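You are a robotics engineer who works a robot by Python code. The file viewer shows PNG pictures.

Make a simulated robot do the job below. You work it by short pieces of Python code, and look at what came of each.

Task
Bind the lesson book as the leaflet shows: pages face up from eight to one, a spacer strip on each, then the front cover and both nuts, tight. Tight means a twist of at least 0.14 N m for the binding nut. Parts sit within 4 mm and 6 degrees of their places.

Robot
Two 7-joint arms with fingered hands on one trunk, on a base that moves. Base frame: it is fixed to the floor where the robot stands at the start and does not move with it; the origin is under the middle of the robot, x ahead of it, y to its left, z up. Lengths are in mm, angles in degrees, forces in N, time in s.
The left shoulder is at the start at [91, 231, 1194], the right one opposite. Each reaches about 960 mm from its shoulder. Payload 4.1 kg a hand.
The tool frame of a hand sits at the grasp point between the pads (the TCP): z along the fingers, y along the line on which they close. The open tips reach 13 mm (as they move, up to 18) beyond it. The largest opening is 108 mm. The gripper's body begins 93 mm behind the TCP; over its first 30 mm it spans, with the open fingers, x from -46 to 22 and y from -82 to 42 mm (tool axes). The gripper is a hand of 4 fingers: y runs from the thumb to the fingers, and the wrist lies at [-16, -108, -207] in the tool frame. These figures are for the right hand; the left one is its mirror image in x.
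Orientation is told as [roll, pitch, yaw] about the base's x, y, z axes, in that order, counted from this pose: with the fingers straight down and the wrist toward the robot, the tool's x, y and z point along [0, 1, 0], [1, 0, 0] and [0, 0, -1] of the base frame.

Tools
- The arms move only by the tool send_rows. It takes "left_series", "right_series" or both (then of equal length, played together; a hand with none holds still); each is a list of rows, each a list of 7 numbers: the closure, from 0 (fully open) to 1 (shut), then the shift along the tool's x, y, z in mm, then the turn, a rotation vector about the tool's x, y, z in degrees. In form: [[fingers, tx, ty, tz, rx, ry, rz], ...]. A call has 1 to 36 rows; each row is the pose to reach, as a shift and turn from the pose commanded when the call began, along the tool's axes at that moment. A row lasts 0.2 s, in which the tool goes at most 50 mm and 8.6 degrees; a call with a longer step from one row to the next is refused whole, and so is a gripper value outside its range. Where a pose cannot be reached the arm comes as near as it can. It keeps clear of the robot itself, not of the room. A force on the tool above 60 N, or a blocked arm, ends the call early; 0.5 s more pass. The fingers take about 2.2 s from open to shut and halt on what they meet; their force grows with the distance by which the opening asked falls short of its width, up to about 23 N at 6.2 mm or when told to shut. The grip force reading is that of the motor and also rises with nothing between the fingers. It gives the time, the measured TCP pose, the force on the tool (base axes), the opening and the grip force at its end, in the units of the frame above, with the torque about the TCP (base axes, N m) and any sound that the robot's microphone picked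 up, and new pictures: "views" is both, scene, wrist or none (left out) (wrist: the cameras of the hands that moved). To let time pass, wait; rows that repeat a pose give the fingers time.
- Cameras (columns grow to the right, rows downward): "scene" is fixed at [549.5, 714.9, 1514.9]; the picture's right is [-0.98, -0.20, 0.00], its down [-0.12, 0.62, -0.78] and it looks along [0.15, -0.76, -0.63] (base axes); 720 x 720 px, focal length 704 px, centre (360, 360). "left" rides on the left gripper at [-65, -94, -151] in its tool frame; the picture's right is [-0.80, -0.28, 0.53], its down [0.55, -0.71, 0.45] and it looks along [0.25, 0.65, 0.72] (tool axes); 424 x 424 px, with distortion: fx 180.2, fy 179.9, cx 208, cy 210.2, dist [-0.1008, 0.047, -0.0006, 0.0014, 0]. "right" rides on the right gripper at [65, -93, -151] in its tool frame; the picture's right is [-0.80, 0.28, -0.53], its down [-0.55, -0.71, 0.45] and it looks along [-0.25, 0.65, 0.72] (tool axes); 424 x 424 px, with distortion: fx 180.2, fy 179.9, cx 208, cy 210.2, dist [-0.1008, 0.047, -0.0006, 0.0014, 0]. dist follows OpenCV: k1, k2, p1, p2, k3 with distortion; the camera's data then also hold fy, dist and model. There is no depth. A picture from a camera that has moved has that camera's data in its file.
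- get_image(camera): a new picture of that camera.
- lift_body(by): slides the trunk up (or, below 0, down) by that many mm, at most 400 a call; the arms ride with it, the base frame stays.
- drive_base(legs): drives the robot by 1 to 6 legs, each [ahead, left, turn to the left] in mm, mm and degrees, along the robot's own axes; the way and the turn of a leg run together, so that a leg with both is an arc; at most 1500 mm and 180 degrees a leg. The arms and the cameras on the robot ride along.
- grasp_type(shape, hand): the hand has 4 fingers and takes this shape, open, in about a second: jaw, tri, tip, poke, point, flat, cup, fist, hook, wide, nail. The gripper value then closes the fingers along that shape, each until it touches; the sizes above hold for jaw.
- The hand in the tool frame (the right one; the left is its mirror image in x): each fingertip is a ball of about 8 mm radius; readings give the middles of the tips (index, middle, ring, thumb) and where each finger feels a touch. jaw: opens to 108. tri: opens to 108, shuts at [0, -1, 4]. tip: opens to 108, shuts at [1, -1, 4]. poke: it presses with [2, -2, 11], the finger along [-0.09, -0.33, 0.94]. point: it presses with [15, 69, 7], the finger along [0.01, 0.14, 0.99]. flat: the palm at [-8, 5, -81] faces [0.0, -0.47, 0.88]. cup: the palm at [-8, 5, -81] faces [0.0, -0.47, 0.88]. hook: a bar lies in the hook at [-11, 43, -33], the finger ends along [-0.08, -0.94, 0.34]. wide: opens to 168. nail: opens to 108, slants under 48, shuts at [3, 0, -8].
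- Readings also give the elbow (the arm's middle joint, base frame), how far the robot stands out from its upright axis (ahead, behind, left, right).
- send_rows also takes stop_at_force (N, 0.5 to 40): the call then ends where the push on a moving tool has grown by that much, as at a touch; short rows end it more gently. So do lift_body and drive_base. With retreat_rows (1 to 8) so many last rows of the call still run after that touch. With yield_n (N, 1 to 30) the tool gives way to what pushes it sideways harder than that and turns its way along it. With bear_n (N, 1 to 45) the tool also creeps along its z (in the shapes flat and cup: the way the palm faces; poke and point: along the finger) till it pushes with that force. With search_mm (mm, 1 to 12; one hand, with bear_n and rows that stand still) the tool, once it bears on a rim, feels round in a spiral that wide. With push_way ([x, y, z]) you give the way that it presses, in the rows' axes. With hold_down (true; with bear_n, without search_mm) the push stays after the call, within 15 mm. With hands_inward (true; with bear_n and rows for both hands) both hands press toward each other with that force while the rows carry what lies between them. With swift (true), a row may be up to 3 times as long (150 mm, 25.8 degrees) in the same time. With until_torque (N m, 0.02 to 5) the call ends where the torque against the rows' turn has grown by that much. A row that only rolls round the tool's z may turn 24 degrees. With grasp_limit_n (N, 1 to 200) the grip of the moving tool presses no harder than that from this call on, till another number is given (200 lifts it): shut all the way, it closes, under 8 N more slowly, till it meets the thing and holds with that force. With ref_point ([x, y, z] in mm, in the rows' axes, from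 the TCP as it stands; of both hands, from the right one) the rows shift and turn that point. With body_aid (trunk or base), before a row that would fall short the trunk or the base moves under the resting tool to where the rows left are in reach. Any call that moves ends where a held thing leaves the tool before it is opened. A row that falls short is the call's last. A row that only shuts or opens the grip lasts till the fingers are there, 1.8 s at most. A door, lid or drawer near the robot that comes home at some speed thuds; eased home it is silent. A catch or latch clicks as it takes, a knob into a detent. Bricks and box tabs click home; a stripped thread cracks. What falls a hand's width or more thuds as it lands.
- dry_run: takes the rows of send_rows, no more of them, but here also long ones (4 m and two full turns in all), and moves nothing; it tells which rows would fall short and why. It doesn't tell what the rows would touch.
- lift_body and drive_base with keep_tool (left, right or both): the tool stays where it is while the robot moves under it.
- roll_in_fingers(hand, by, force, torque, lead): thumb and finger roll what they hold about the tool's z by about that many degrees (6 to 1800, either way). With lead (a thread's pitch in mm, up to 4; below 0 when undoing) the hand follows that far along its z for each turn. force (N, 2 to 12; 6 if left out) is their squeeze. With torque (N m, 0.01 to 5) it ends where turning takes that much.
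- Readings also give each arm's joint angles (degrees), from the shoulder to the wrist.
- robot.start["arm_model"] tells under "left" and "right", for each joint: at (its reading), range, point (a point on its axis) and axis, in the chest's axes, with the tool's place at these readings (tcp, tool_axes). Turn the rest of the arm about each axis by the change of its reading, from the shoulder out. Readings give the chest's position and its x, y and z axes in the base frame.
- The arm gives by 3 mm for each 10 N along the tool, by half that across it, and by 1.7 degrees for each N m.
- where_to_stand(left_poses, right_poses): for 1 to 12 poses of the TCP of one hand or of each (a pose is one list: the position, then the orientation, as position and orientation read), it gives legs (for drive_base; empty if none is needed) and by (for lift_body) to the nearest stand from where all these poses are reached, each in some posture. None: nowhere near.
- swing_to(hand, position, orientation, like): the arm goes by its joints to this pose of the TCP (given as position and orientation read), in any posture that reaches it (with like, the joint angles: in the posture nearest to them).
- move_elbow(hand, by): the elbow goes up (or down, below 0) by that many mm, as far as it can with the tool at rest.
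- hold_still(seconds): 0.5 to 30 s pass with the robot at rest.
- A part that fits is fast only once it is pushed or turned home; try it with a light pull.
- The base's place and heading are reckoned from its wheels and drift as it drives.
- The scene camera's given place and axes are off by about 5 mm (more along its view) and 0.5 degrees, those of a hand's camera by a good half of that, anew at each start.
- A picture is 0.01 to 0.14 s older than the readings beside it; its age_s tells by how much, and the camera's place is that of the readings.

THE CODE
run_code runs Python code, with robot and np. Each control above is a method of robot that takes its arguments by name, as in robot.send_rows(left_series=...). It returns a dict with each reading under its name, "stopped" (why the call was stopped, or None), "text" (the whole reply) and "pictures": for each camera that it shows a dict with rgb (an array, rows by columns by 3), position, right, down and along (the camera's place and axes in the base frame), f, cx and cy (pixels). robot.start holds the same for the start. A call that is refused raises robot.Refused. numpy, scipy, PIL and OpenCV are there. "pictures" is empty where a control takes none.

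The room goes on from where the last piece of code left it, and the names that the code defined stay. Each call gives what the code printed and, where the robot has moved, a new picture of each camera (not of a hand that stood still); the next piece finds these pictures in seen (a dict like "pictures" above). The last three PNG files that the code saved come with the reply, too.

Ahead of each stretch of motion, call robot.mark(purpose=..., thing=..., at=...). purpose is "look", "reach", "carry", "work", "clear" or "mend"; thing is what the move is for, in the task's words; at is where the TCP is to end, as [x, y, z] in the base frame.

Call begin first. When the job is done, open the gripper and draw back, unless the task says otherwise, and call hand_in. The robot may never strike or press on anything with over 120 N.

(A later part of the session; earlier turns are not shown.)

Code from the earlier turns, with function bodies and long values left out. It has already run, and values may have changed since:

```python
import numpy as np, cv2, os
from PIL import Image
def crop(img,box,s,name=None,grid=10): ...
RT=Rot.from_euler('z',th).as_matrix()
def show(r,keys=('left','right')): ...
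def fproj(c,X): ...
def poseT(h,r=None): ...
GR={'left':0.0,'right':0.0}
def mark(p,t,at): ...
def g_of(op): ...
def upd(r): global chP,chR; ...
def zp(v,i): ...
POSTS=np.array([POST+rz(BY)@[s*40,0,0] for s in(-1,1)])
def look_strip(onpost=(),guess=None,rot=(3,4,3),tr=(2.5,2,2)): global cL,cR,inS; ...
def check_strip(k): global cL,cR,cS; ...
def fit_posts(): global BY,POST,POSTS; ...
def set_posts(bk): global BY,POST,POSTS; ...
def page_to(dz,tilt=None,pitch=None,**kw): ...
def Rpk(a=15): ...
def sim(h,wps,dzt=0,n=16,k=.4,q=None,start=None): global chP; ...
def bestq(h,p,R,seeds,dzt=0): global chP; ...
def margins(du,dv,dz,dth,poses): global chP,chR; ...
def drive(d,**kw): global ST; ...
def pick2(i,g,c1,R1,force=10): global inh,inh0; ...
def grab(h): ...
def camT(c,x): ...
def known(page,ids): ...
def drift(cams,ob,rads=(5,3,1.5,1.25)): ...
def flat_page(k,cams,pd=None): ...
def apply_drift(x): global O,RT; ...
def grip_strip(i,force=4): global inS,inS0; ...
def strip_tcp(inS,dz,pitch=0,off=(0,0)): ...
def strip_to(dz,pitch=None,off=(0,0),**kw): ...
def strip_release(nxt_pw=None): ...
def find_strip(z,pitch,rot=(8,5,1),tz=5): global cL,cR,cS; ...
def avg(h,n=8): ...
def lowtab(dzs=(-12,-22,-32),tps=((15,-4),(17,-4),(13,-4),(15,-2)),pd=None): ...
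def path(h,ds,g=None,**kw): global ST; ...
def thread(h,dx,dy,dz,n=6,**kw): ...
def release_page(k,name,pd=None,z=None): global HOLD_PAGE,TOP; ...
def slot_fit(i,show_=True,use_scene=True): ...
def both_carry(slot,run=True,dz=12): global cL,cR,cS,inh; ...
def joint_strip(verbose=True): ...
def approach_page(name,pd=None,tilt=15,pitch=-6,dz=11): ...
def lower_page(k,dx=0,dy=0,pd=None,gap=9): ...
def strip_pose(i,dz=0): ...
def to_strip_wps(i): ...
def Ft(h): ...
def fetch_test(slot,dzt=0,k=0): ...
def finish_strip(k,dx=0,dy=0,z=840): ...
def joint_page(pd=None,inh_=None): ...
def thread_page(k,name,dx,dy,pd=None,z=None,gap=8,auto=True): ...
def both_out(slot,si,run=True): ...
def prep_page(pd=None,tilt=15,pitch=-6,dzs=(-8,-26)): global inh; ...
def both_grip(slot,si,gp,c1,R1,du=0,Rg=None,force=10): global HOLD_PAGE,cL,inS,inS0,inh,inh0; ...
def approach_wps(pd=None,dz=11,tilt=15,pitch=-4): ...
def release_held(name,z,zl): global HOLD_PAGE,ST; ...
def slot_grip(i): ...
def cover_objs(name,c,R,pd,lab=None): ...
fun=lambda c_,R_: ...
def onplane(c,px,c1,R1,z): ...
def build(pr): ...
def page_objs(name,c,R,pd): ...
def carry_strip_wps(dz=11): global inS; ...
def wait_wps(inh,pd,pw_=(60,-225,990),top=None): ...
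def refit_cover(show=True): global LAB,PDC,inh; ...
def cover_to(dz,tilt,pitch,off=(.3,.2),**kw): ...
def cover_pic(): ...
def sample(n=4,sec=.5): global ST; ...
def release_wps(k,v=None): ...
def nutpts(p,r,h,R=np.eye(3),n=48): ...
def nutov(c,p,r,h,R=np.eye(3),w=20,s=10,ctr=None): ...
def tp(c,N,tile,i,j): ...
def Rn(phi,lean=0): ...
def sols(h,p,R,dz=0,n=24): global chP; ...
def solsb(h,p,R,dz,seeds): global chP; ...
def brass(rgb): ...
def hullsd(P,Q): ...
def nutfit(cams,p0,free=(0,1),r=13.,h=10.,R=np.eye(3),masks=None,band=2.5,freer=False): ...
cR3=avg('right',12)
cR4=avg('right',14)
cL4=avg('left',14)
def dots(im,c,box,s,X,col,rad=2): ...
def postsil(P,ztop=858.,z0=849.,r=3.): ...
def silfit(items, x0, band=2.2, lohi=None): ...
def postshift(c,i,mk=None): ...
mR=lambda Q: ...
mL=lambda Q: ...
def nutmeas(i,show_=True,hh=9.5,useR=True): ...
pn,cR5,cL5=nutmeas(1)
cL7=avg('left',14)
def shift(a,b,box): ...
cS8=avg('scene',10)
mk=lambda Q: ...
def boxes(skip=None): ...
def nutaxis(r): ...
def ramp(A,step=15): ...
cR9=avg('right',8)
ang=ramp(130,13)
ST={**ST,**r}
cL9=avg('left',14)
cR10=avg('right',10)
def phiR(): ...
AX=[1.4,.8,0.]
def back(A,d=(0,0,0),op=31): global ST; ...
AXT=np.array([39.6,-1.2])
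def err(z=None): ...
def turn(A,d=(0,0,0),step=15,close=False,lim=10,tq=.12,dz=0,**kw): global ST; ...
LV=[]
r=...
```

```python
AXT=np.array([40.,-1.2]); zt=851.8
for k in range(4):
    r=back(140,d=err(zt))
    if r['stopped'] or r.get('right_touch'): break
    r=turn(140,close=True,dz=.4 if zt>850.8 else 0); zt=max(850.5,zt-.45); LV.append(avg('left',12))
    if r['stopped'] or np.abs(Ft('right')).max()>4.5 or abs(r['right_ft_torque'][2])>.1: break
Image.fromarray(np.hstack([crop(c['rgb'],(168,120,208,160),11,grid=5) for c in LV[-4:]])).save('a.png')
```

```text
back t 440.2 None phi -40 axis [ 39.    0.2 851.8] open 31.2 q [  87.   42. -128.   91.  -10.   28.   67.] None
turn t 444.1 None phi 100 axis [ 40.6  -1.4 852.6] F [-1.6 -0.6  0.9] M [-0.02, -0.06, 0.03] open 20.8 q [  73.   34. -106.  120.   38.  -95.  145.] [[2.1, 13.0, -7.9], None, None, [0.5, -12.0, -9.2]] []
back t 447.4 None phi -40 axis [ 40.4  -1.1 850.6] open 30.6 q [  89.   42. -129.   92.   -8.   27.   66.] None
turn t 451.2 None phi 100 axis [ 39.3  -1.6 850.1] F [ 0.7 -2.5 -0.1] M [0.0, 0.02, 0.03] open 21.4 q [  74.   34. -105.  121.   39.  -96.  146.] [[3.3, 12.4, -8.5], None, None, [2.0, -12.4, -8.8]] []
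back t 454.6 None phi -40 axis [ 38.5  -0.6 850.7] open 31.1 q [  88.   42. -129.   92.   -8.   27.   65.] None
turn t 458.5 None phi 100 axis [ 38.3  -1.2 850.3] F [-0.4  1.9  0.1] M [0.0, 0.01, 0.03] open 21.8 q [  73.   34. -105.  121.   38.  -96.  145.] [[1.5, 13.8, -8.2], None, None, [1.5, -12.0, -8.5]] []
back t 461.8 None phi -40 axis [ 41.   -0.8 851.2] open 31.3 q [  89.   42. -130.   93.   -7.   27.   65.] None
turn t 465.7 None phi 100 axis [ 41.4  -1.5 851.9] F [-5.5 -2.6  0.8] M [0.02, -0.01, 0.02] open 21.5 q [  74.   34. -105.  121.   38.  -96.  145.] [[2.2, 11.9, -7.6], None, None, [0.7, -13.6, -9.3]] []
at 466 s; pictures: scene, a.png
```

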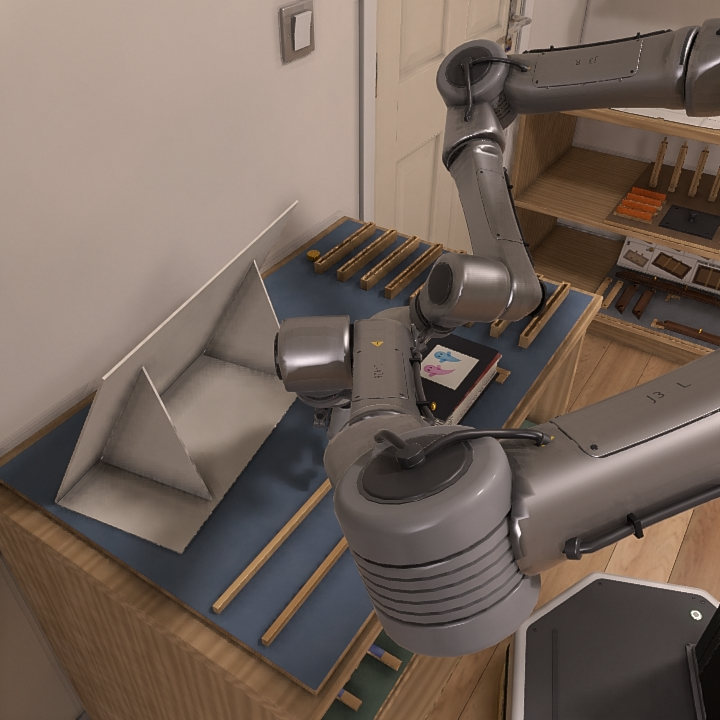

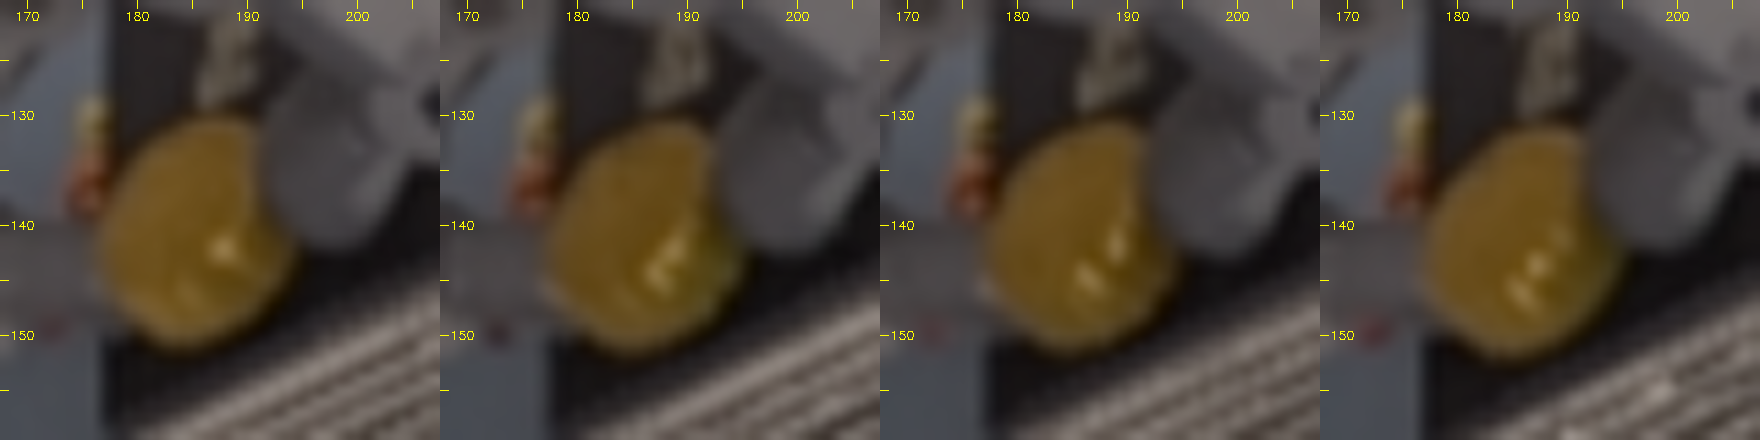

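```python
def ferr(dz=0):
    F=Ft('right'); f=F[:2]; n=np.linalg.norm(f); return np.r_[.3*f*(n>1.8),dz]
for k in range(3):
    r=back(140,d=ferr(-.3 if k<2 else 0))
    if r['stopped'] or r.get('right_touch'): break
    r=turn(140,close=True); LV.append(avg('left',12))
    if r['stopped'] or np.abs(Ft('right')).max()>5 or abs(r['right_ft_torque'][2])>.09: break
Image.fromarray(np.hstack([crop(c['rgb'],(168,120,208,160),11,grid=5) for c in LV[-4:]])).save('a.png')
```

```text
back t 470.3 None phi -40 axis [ 39.8  -2.6 850.6] open 30.9 q [  90.   42. -131.   94.   -5.   27.   64.] [[5.0, 20.8, 1.0], None, None, None]
at 470 s; pictures: scene, right, a.png
```

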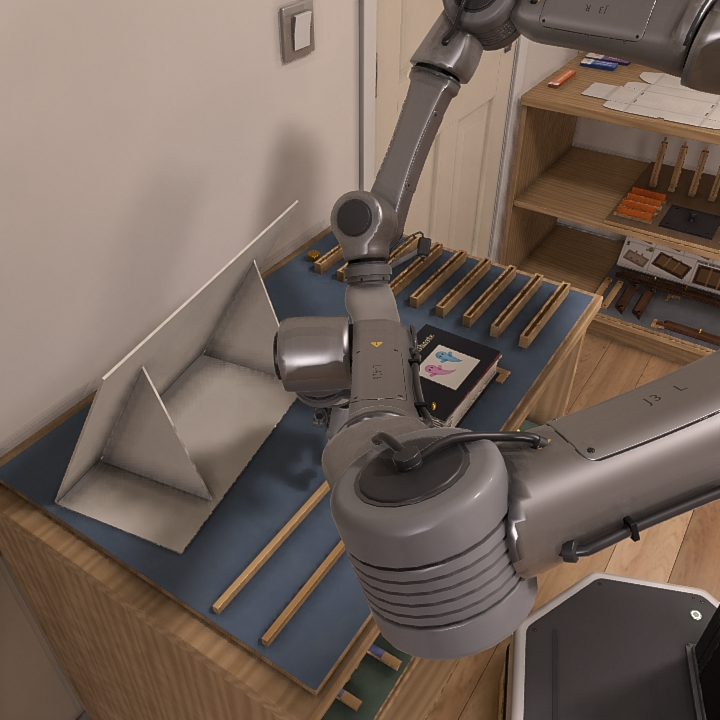

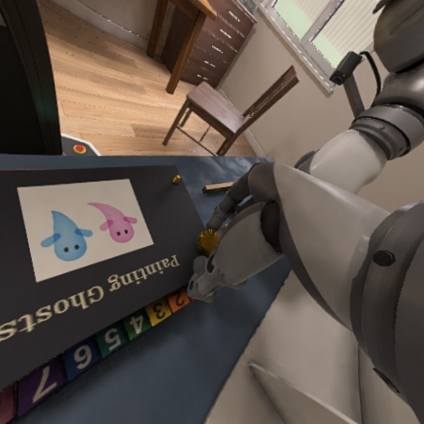

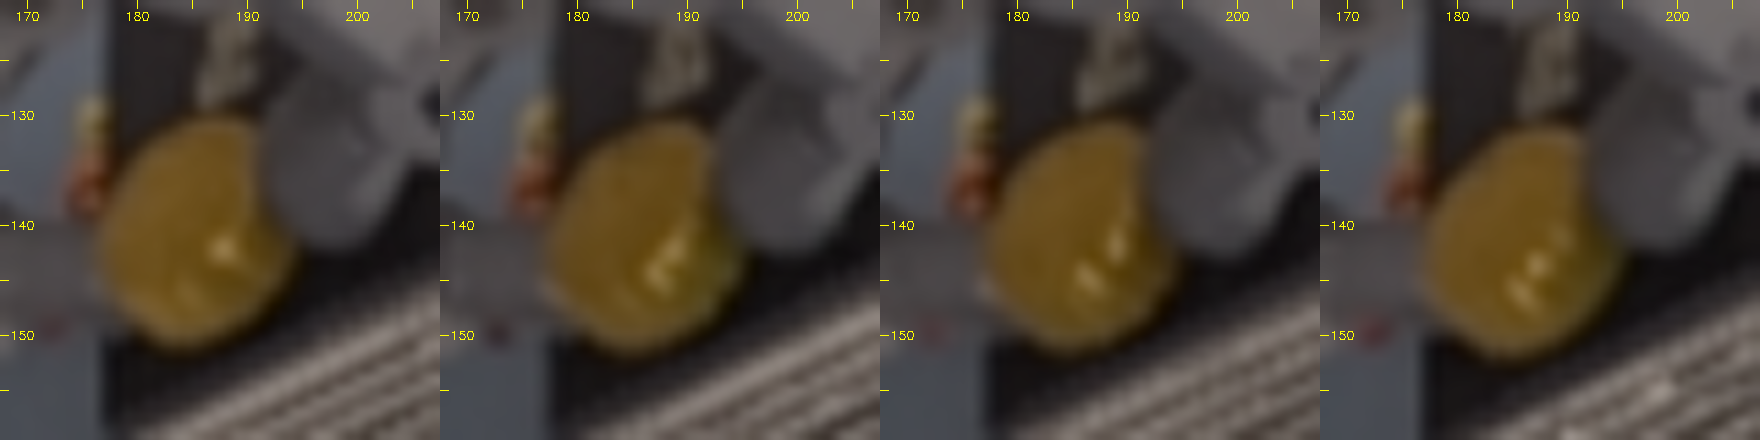

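```python
print(Ft('right'))
r=turn(140,close=True,d=(0,.6,.7)); LV.append(avg('left',12))
for k in range(3):
    if r['stopped'] or np.abs(Ft('right')).max()>5.5 or abs(r['right_ft_torque'][2])>.09: break
    r=back(140,d=ferr())
    if r['stopped'] or Ft('right')[2]>3: break
    r=turn(140,close=True); LV.append(avg('left',12))
Image.fromarray(np.hstack([crop(c['rgb'],(168,120,208,160),11,grid=5) for c in LV[-4:]])).save('a.png')
```

```text
[-0.08 -0.35  0.4 ]
turn t 474.6 stopped in row 14 (right hand): the torque grew by the amount asked; the commanded pose is now the measured one phi 100 axis [ 37.8  -5.2 851.6] F [-1.3 -4.7 -0.1] M [0.01, -0.08, 0.04] open 19.7 q [  73.   35. -104.  122.   38.  -97.  145.] [[5.5, 12.6, -8.3], None, None, [3.9, -12.0, -8.8]] []
at 475 s; pictures: scene, right, a.png
```

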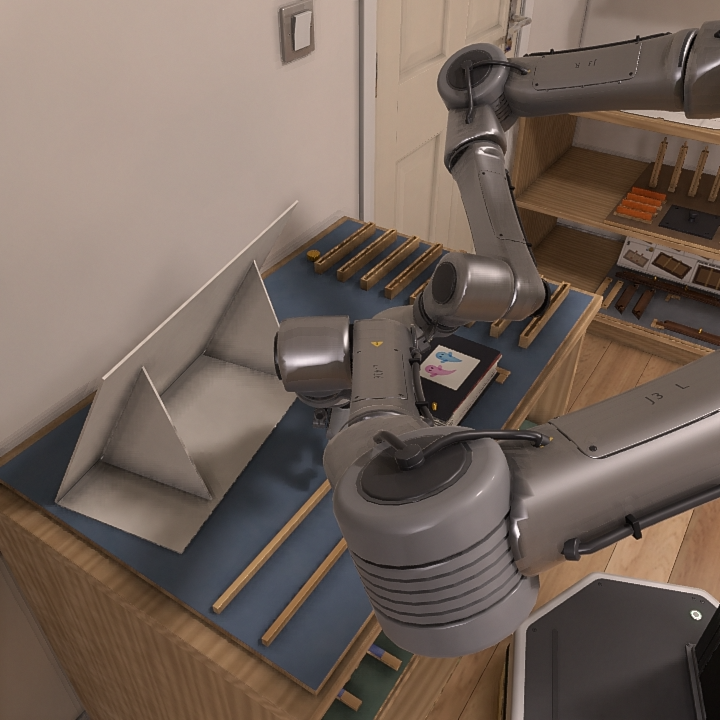

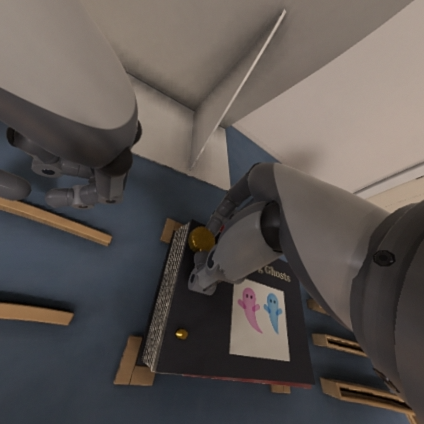

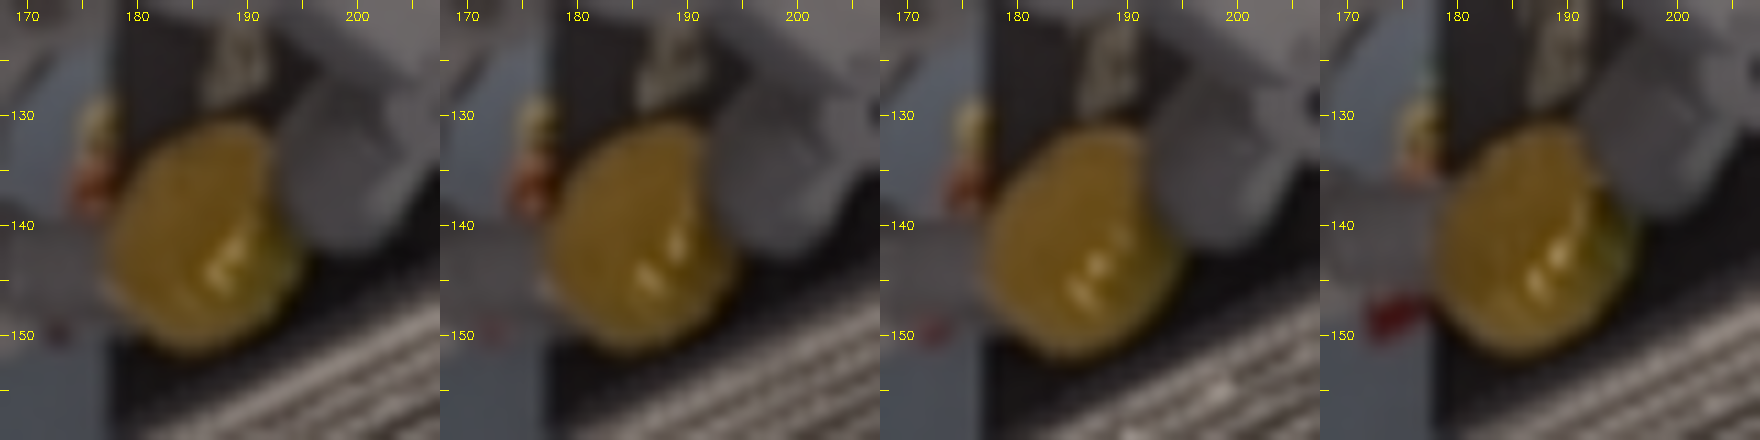

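```python
def toolcam(c,p,R):
    d=dict(c); d['position']=R.T@(c['position']-p)
    for k in ('right','down','along'): d[k]=R.T@c[k]
    return d
_p,_R=poseT('right'); TC=toolcam(grab('right'),_p,_R)
FLIP=np.diag([1.,-1,-1])
def nutin(c,z=.3,x0=(1.,1.),show_=None):
    cc={**TC,'rgb':c['rgb']}; x=np.array(x0,float)
    for it in range(2):
        q=fproj(cc,np.array([[x[0],x[1],z-5]]))[0]
        mk=lambda Q:(Q[:,1]<q[1]+5)&(Q[:,0]<q[0]+9)&(Q[:,0]<214)
        x,e=silfit([(cc,lambda x:fproj(cc,np.vstack(nutpts(np.array([x[0],x[1],z]),12.3,10,FLIP))),mk)],x)
    if show_ is not None:
        box=np.array([180,215,230,265]); im=crop(c['rgb'],box,9,grid=5); lo,hi=nutpts(np.array([x[0],x[1],z]),12.3,10,FLIP,n=24); dots(im,cc,box,9,lo,(255,0,0)); dots(im,cc,box,9,hi,(0,255,0)); show_.append(im)
    return x,e
ims=[]; print('ref',nutin(cR4,show_=ims),nutin(cR5),nutin(cR3)); cR12=avg('right',8); print('now',nutin(cR12,x0=(4,1),show_=ims))
REF=nutin(cR3)[0]
xn=nutin(cR12,x0=(4,1))[0]; p,R=poseT('right'); d=R@np.r_[xn-REF,0]; print('shift',d)
r=back(120,d=np.r_[d[:2],-.3]); cR13=avg('right',8); print('after',nutin(cR13,show_=ims))
Image.fromarray(np.hstack(ims)).save('a.png')
```

```text
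ref (array([2.15, 2.04]), 0.154) (array([1.3 , 3.16]), 0.16) (array([1.86, 3.37]), 0.136)
now (array([8.46, 0.41]), 0.217)
shift [-1.81  7.   -0.01]
back t 477.7 None phi -20 axis [ 38.3   1.6 850.2] open 31.5 q [  89.   46. -129.  103.    2.    8.   70.] None
after (array([-0.07,  0.83]), 0.177)
at 478 s; pictures: scene, right, a.png
```

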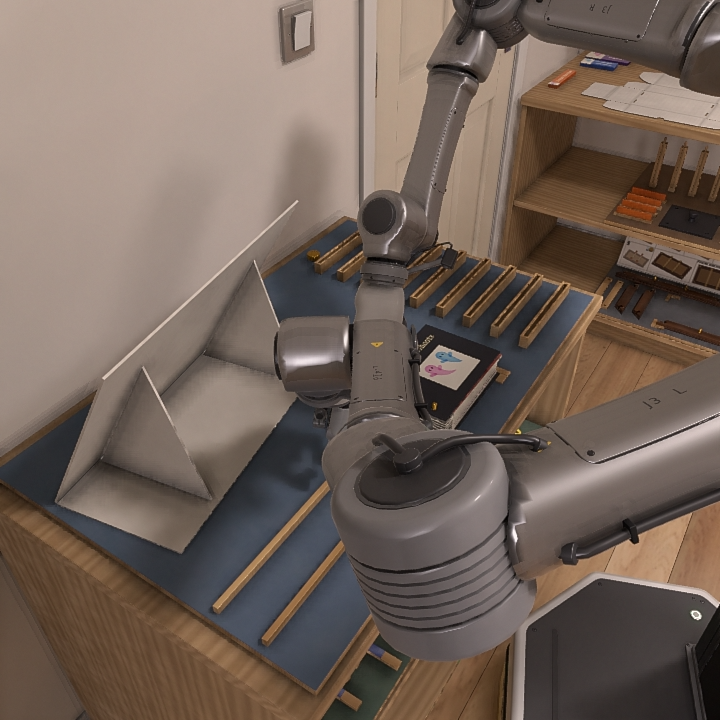

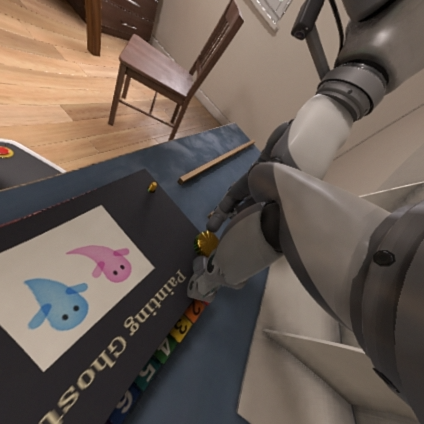

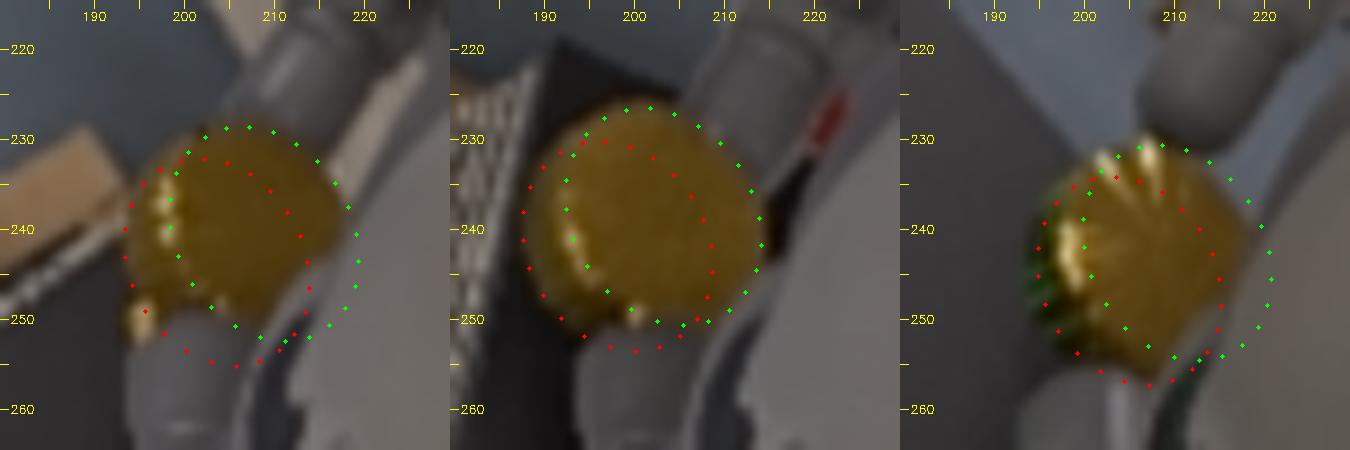

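```python
p,R=poseT('right'); d=R@np.array([-.5,-2.1,-.2])
r=turn(115,close=True,d=d,step=9,lim=14,tq=.15); LV.append(avg('left',12)); ims=[]; print(nutin(avg('right',6),show_=ims))
Image.fromarray(np.hstack([crop(c['rgb'],(168,120,209,161),11,grid=5)[:450,:450] for c in LV[-2:]]+ims)).save('a.png')
```

```text
turn t 483.2 stopped in row 15 (right hand): the torque grew by the amount asked; the commanded pose is now the measured one phi 75 axis [ 36.7   3.9 852. ] F [ 0.6  6.9 -1.1] M [-0.05, 0.01, 0.15] open 19.3 q [  75.   40. -109.  125.   25.  -82.  127.] [[-0.6, 14.3, -7.7], None, None, [0.7, -10.5, -9.0]] []
(array([-4.19,  2.68]), 0.213)
at 483 s; pictures: scene, right, a.png
```

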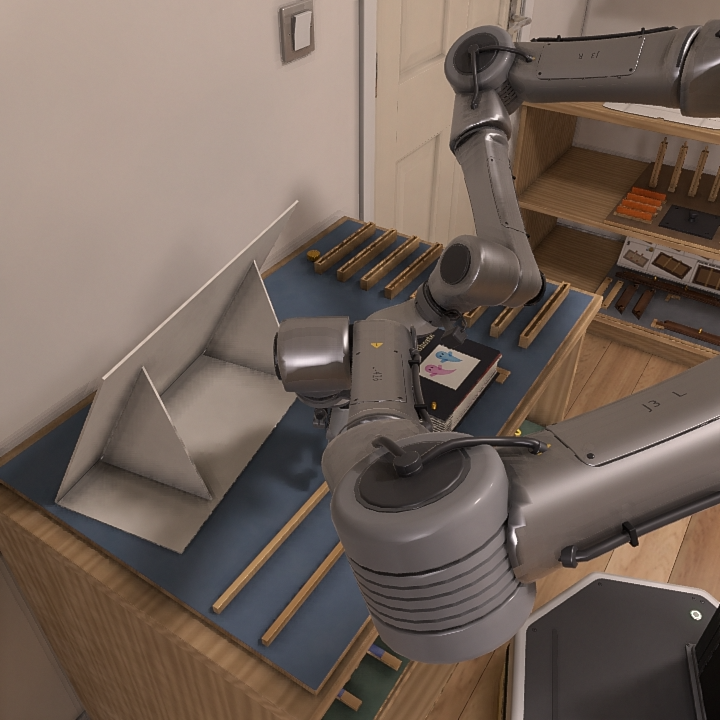

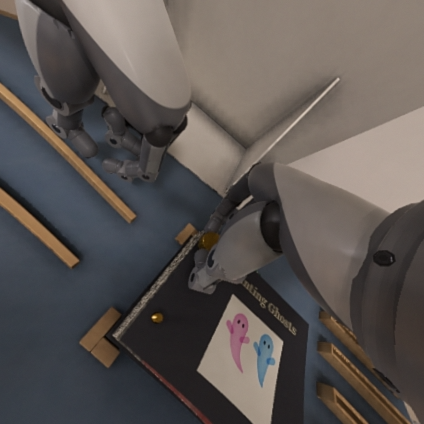

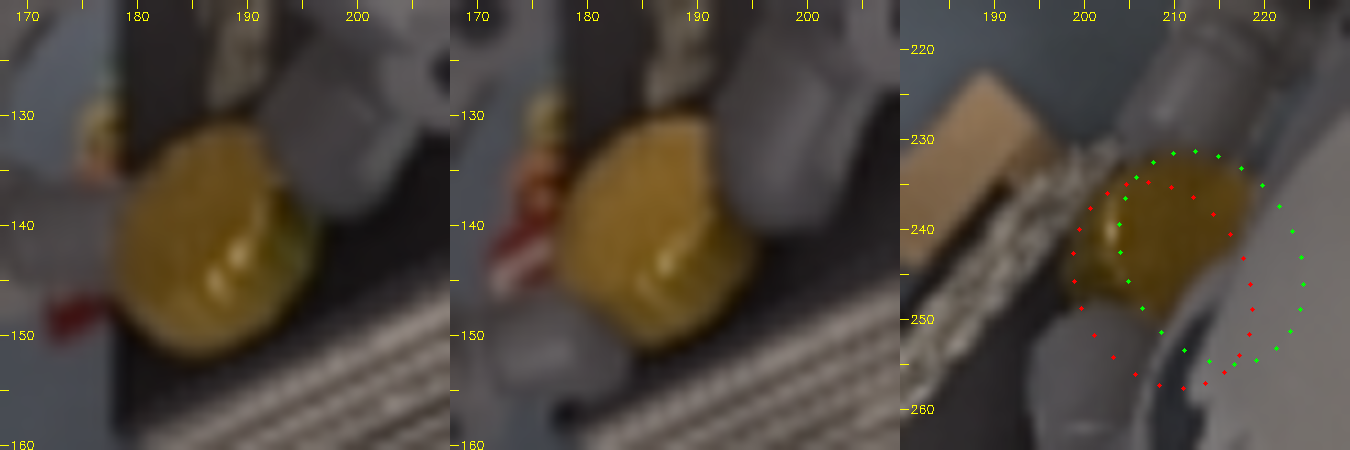

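```python
p,R=poseT('right'); a=p+R@AX; d=np.r_[np.array([39.3,-.6])-a[:2],-1.0]; print(d)
r=back(40,d=d); ims=[]; cR14=avg('right',8); print(nutin(cR14,show_=ims)); cL14=avg('left',12)
Image.fromarray(np.hstack([crop(c['rgb'],(168,120,209,161),11,grid=5)[:450,:450] for c in (cL14,)]+ims)).save('a.png')
Image.fromarray(np.hstack([crop(c['rgb'],(170,80,310,200),6,grid=10) for c in (cL4,cL14)])).save('b.png')
print('L near post',postshift(cL4,0),postshift(cL14,0))
```

```text
[ 2.6  -4.52 -1.  ]
Traceback (most recent call last):
  File "code257", line 3, in <module>
    r=back(40,d=d); ims=[]; cR14=avg('right',8); print(nutin(cR14,show_=ims)); cL14=avg('left',12)
  File "code250", line 15, in back
    r=robot.send_rows(right_series=rows,ref_point=AX); ST={**ST,**r}; GR['right']=g; upd(r)
Refused: row 3 steps farther than a row can; nothing moved
at 483 s; pictures: scene
```

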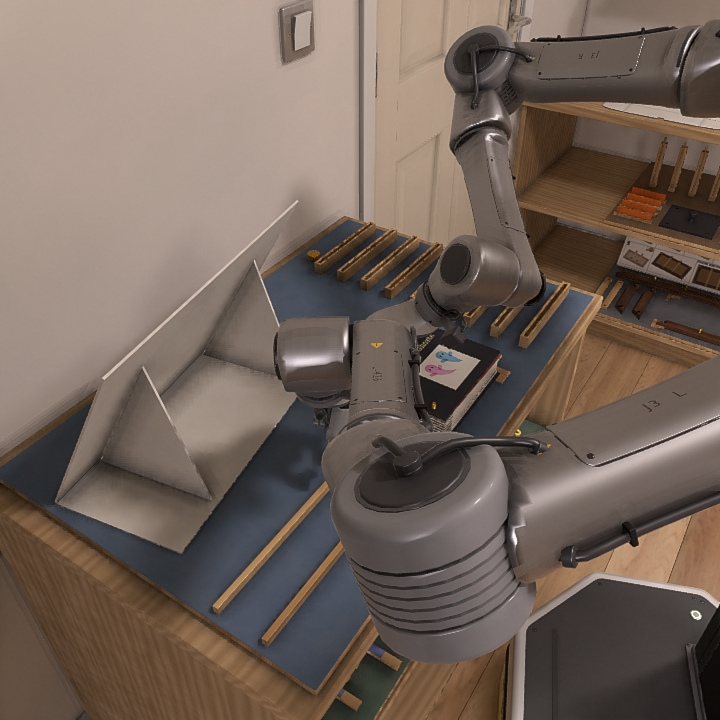

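```python
def back(A,d=(0,0,0),op=31):
    global ST
    p,R=poseT('right'); dt=[float(v) for v in R.T@np.array(d,float)]; g=float(g_of(op)); ang=ramp(A,21)
    rows=[[g,0,0,0,0,0,0]]+[[g]+dt+[0,0,float(-a)] for a in np.r_[min(3,ang[0]/2),ang]]
    r=robot.send_rows(right_series=rows,ref_point=AX); ST={**ST,**r}; GR['right']=g; upd(r)
    p,R=poseT('right'); print('back t',r['time_s'],r['stopped'],'phi %.0f'%phiR(),'axis',(p+R@AX).round(1),'open',r['right_opening'],'q',np.round(r['right_joint angles']),r.get('right_touch')); return r
r=back(30,d=d); ims=[]; cR14=avg('right',8); print(nutin(cR14,show_=ims)); cL14=avg('left',12)
Image.fromarray(np.hstack([crop(c['rgb'],(168,120,209,161),11,grid=5)[:450,:450] for c in (cL14,)]+ims)).save('a.png')
Image.fromarray(np.hstack([crop(c['rgb'],(170,80,310,200),6,grid=10) for c in (cL4,cL14)])).save('b.png')
print('L near post',postshift(cL4,0),postshift(cL14,0))
```

```text
back t 486.5 None phi 45 axis [ 41.4  -1.1 850.4] open 31.5 q [  77.   48. -115.  124.   12.  -55.  106.] None
(array([2.95, 1.57]), 0.171)
L near post (array([-0.46,  1.19,  1.33]), 0.082) (array([-0.8 ,  1.51,  1.46]), 0.082)
at 486 s; pictures: scene, right, a.png, b.png
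```

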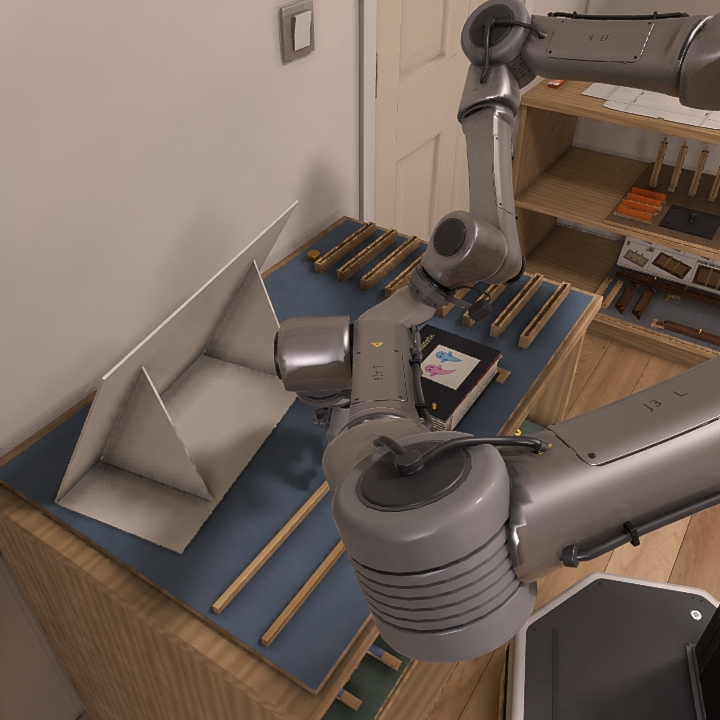

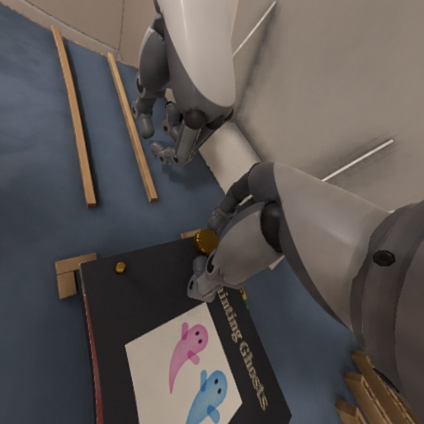

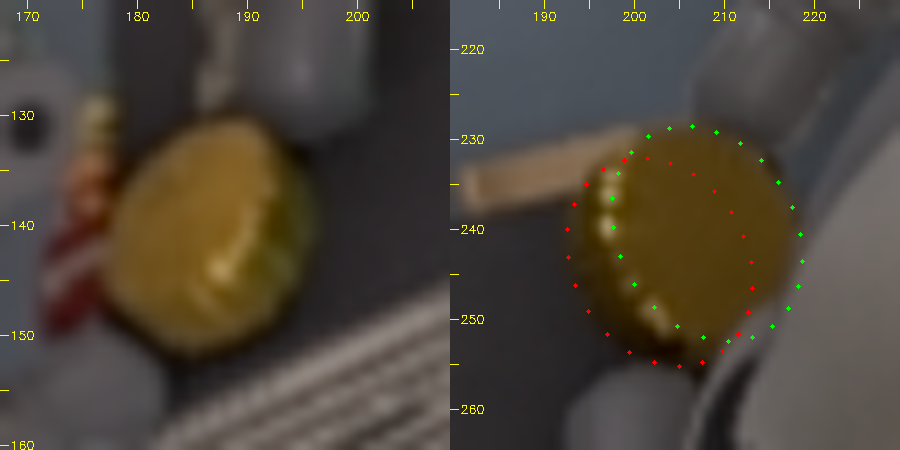

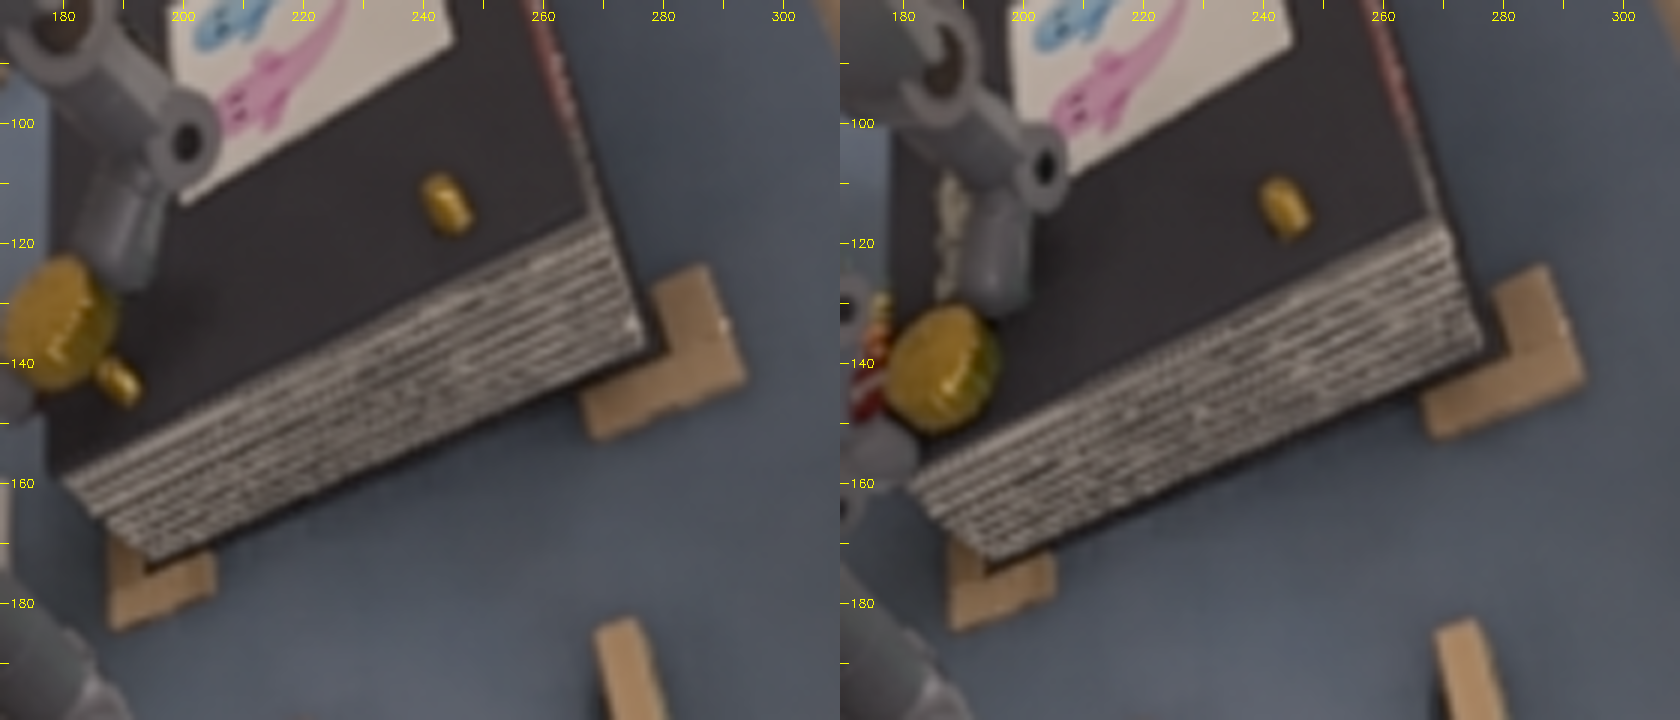

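```python
def Mnut(r):
    p,R=poseT('right',r); t=r.get('right_touch'); F=RT.T@np.array(r.get('right_mean force',r['right_contact_force']))
    return r['right_ft_torque'][2]-np.cross(R@np.array(AX)*1e-3,F)[2]
def stepturn(a,d=(0,0,0),lim=16,n=2,hold=2):
    global ST
    p,R=poseT('right'); dt=R.T@np.array(d,float)
    r=robot.send_rows(right_series=[[1.]+[float(v) for v in dt*min(1,k/n)]+[0,0,float(a*min(1,k/n))] for k in range(1,n+hold+1)],ref_point=AX,grasp_limit_n=lim); ST={**ST,**r}; GR['right']=1.
    p,R=poseT('right'); F=RT.T@np.array(r.get('right_mean force',r['right_contact_force']))
    print('t',r['time_s'],r['stopped'],'phi %.1f'%phiR(),'Mz %.3f'%Mnut(r),'F',F.round(1),'Ftool',(R.T@F).round(1),'gf',r['right_gripper_force'],r.get('right_touch'),np.array(r['right_fingertips'])[[0,3]].tolist(),[l for l in r['text'].split('\n') if 'sound' in l or 'heard' in l]); return r,F
r=robot.send_rows(right_series=[[g_of(30),.9,-.9,0,0,0,0],[1.,.9,-.9,0,0,0,0]],grasp_limit_n=16); ST={**ST,**r}; GR['right']=1.; show(r,('right',))
r,F=stepturn(10,d=np.r_[.15*Ft('right')[:2],0]); Ms=[Mnut(r)]; LT=[avg('left',8)]
for k in range(3):
    if Ms[-1]>.19 or np.abs(F).max()>6: break
    r,F=stepturn(7); Ms.append(Mnut(r)); LT.append(avg('left',8))
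Image.fromarray(np.hstack([crop(c['rgb'],(168,120,208,160),11,grid=5) for c in LT])).save('a.png')
```

```text
t 487.9 stopped: None
right T [ 39.99  -2.09 850.5 ] ori [0.5, 0.1, 23.2] F [0.4, -1.3, 0.0] M [0.03, -0.06, -0.07] open 20.6 gf 15.9 q [76.7, 48.3, -114.8, 123.8, 12.3, -55.7, 105.8]
t 489.6 None phi 54.7 Mz 0.082 F [1.2 1.  0.7] Ftool [ 0.2  1.6 -0.7] gf 16.1 [[1.8, 14.2, -8.1], None, None, [1.0, -10.6, -9.1]] [[3.3, 18.4, -8.3], [0.8, -16.7, -8.6]] []
t 490.4 None phi 61.7 Mz 0.093 F [2.  2.7 2.1] Ftool [ 1.5  3.1 -2.1] gf 16.2 [[3.1, 14.3, -6.5], None, None, [1.8, -12.3, -8.6]] [[3.3, 18.4, -8.3], [0.8, -16.7, -8.6]] []
t 491.4 None phi 68.7 Mz 0.063 F [ 1.6 -2.1  2.4] Ftool [-2.5  0.7 -2.4] gf 16.0 [[2.9, 13.0, -7.9], None, None, [3.5, -11.0, -9.2]] [[3.3, 18.4, -8.3], [0.8, -16.7, -8.6]] []
t 492.3 None phi 75.8 Mz 0.155 F [ 2.4 -3.8  0.7] Ftool [-4.3  1.4 -0.7] gf 16.3 [[2.5, 13.2, -7.7], None, None, [3.7, -12.5, -8.7]] [[2.8, 17.1, -7.7], [0.8, -16.7, -8.6]] []
at 492 s; pictures: scene, right, a.png
```

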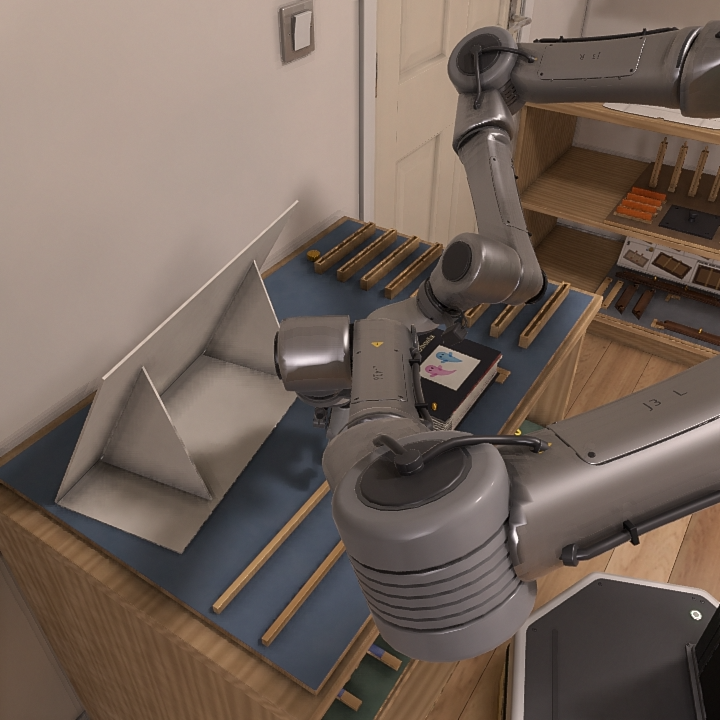

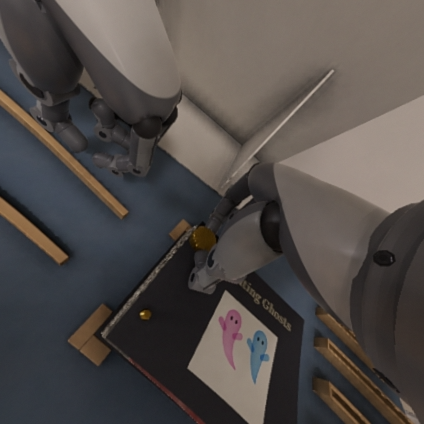

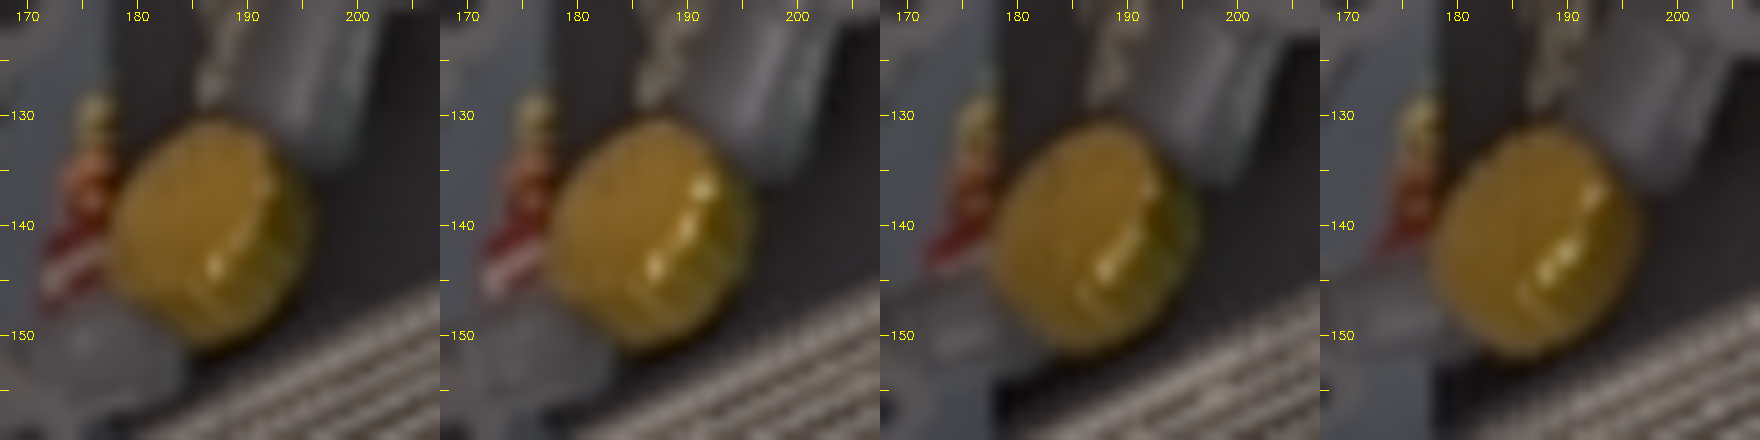

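```python
xn=nutin(avg('right',6),x0=(4,2))[0]; print('nut',xn); p,R=poseT('right'); dd=np.clip(xn-[1.9,2.6],-2.5,2.5)*.8
rows=[[1.,float(dd[0]*min(1,k/2)),float(dd[1]*.5*min(1,k/2)),0,0,0,float(3.5*k)] for k in range(1,9)]
r=robot.send_rows(right_series=rows,ref_point=AX,grasp_limit_n=22,until_torque=.12); ST={**ST,**r}; show(r,('right',)); print('phi',phiR(),Mnut(r),poseT('right')[1].T@Ft('right'),r.get('right_touch'),[l for l in r['text'].split('\n') if not l.startswith(('left','right'))])
ims=[]; print(nutin(avg('right',6),x0=(3,2),show_=ims)); LT.append(avg('left',8))
Image.fromarray(np.hstack([crop(c['rgb'],(168,120,209,161),11,grid=5)[:450,:450] for c in LT[-2:]]+ims)).save('a.png')
```

```text
nut [6.9  1.36]
t 494.4 stopped: None
right T [ 39.1   -7.18 853.2 ] ori [0.3, 0.2, -35.5] F [-4.4, -11.9, 10.7] M [0.11, -0.07, 0.03] open 2.1 gf 0.0 q [71.0, 34.3, -100.3, 122.1, 39.4, -100.8, 145.9]
phi 103.89234663747355 0.04445420351654078 [-12.19   3.29 -10.78] None ['time_s: 494.4', 'trunk travel left (down, up): [-756.0, 184.0]', 'robot x, y, heading: [143.5, 34.6, 0.1]', 'stands out: [616.0, 289.0, 498.0, 427.0]', 'chest position: [144.9, 33.6, 1247.7]', 'chest axes: [[1.0, 0.0015, -0.0026], [-0.0015, 1.0, 0.0009], [0.0026, -0.0009, 1.0]]']
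(array([-2.26, 20.41]), 0.346)
at 494 s; pictures: scene, right, a.png
```

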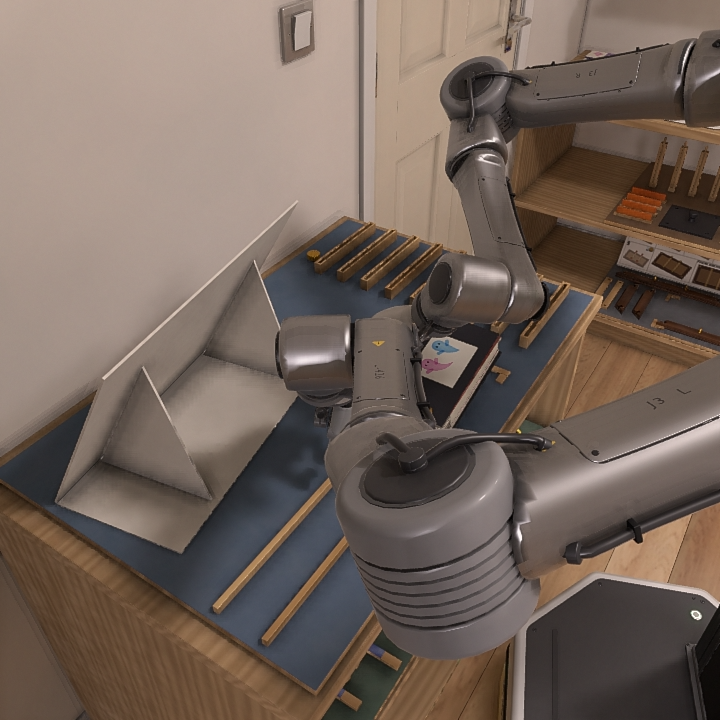

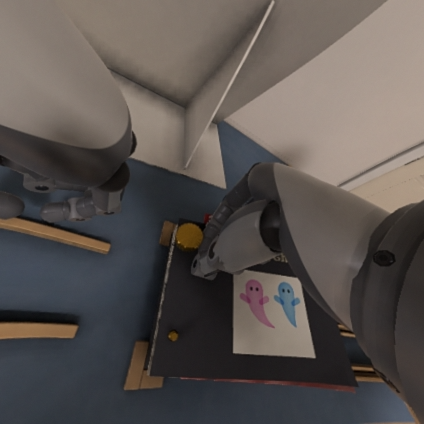

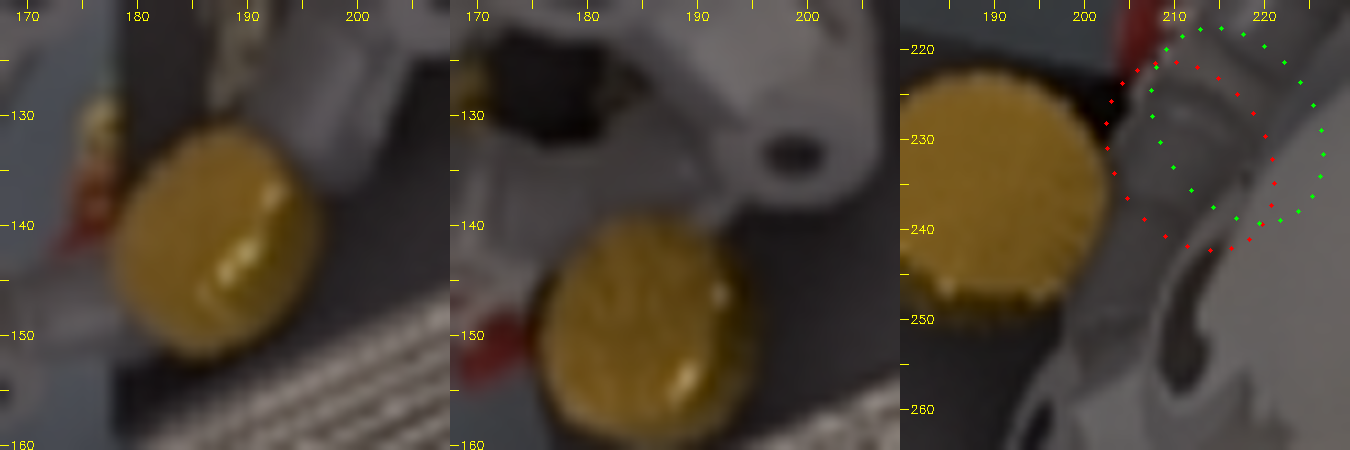

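```python
cR15,cL15,cS15=avg('right',6),avg('left',6),avg('scene',4)
Image.fromarray(np.hstack([crop(cL15['rgb'],(120,10,320,210),4,grid=20),crop(cR15['rgb'],(120,190,320,390),4,grid=20)])).save('a.png')
Image.fromarray(np.hstack([crop(c['rgb'],(400,305,530,435),6,grid=20) for c in (cS8,cS15)])).save('b.png')
print(Ft('right'),ST['right_fingertips'])
```

```text
[  0.29 -12.68  10.7 ] [[4.3, 4.4, -10.7], [-8.9, -3.1, -62.8], [-26.8, -5.4, -70.4], [2.9, -4.2, -12.2]]
at 494 s; pictures: a.png, b.png
```

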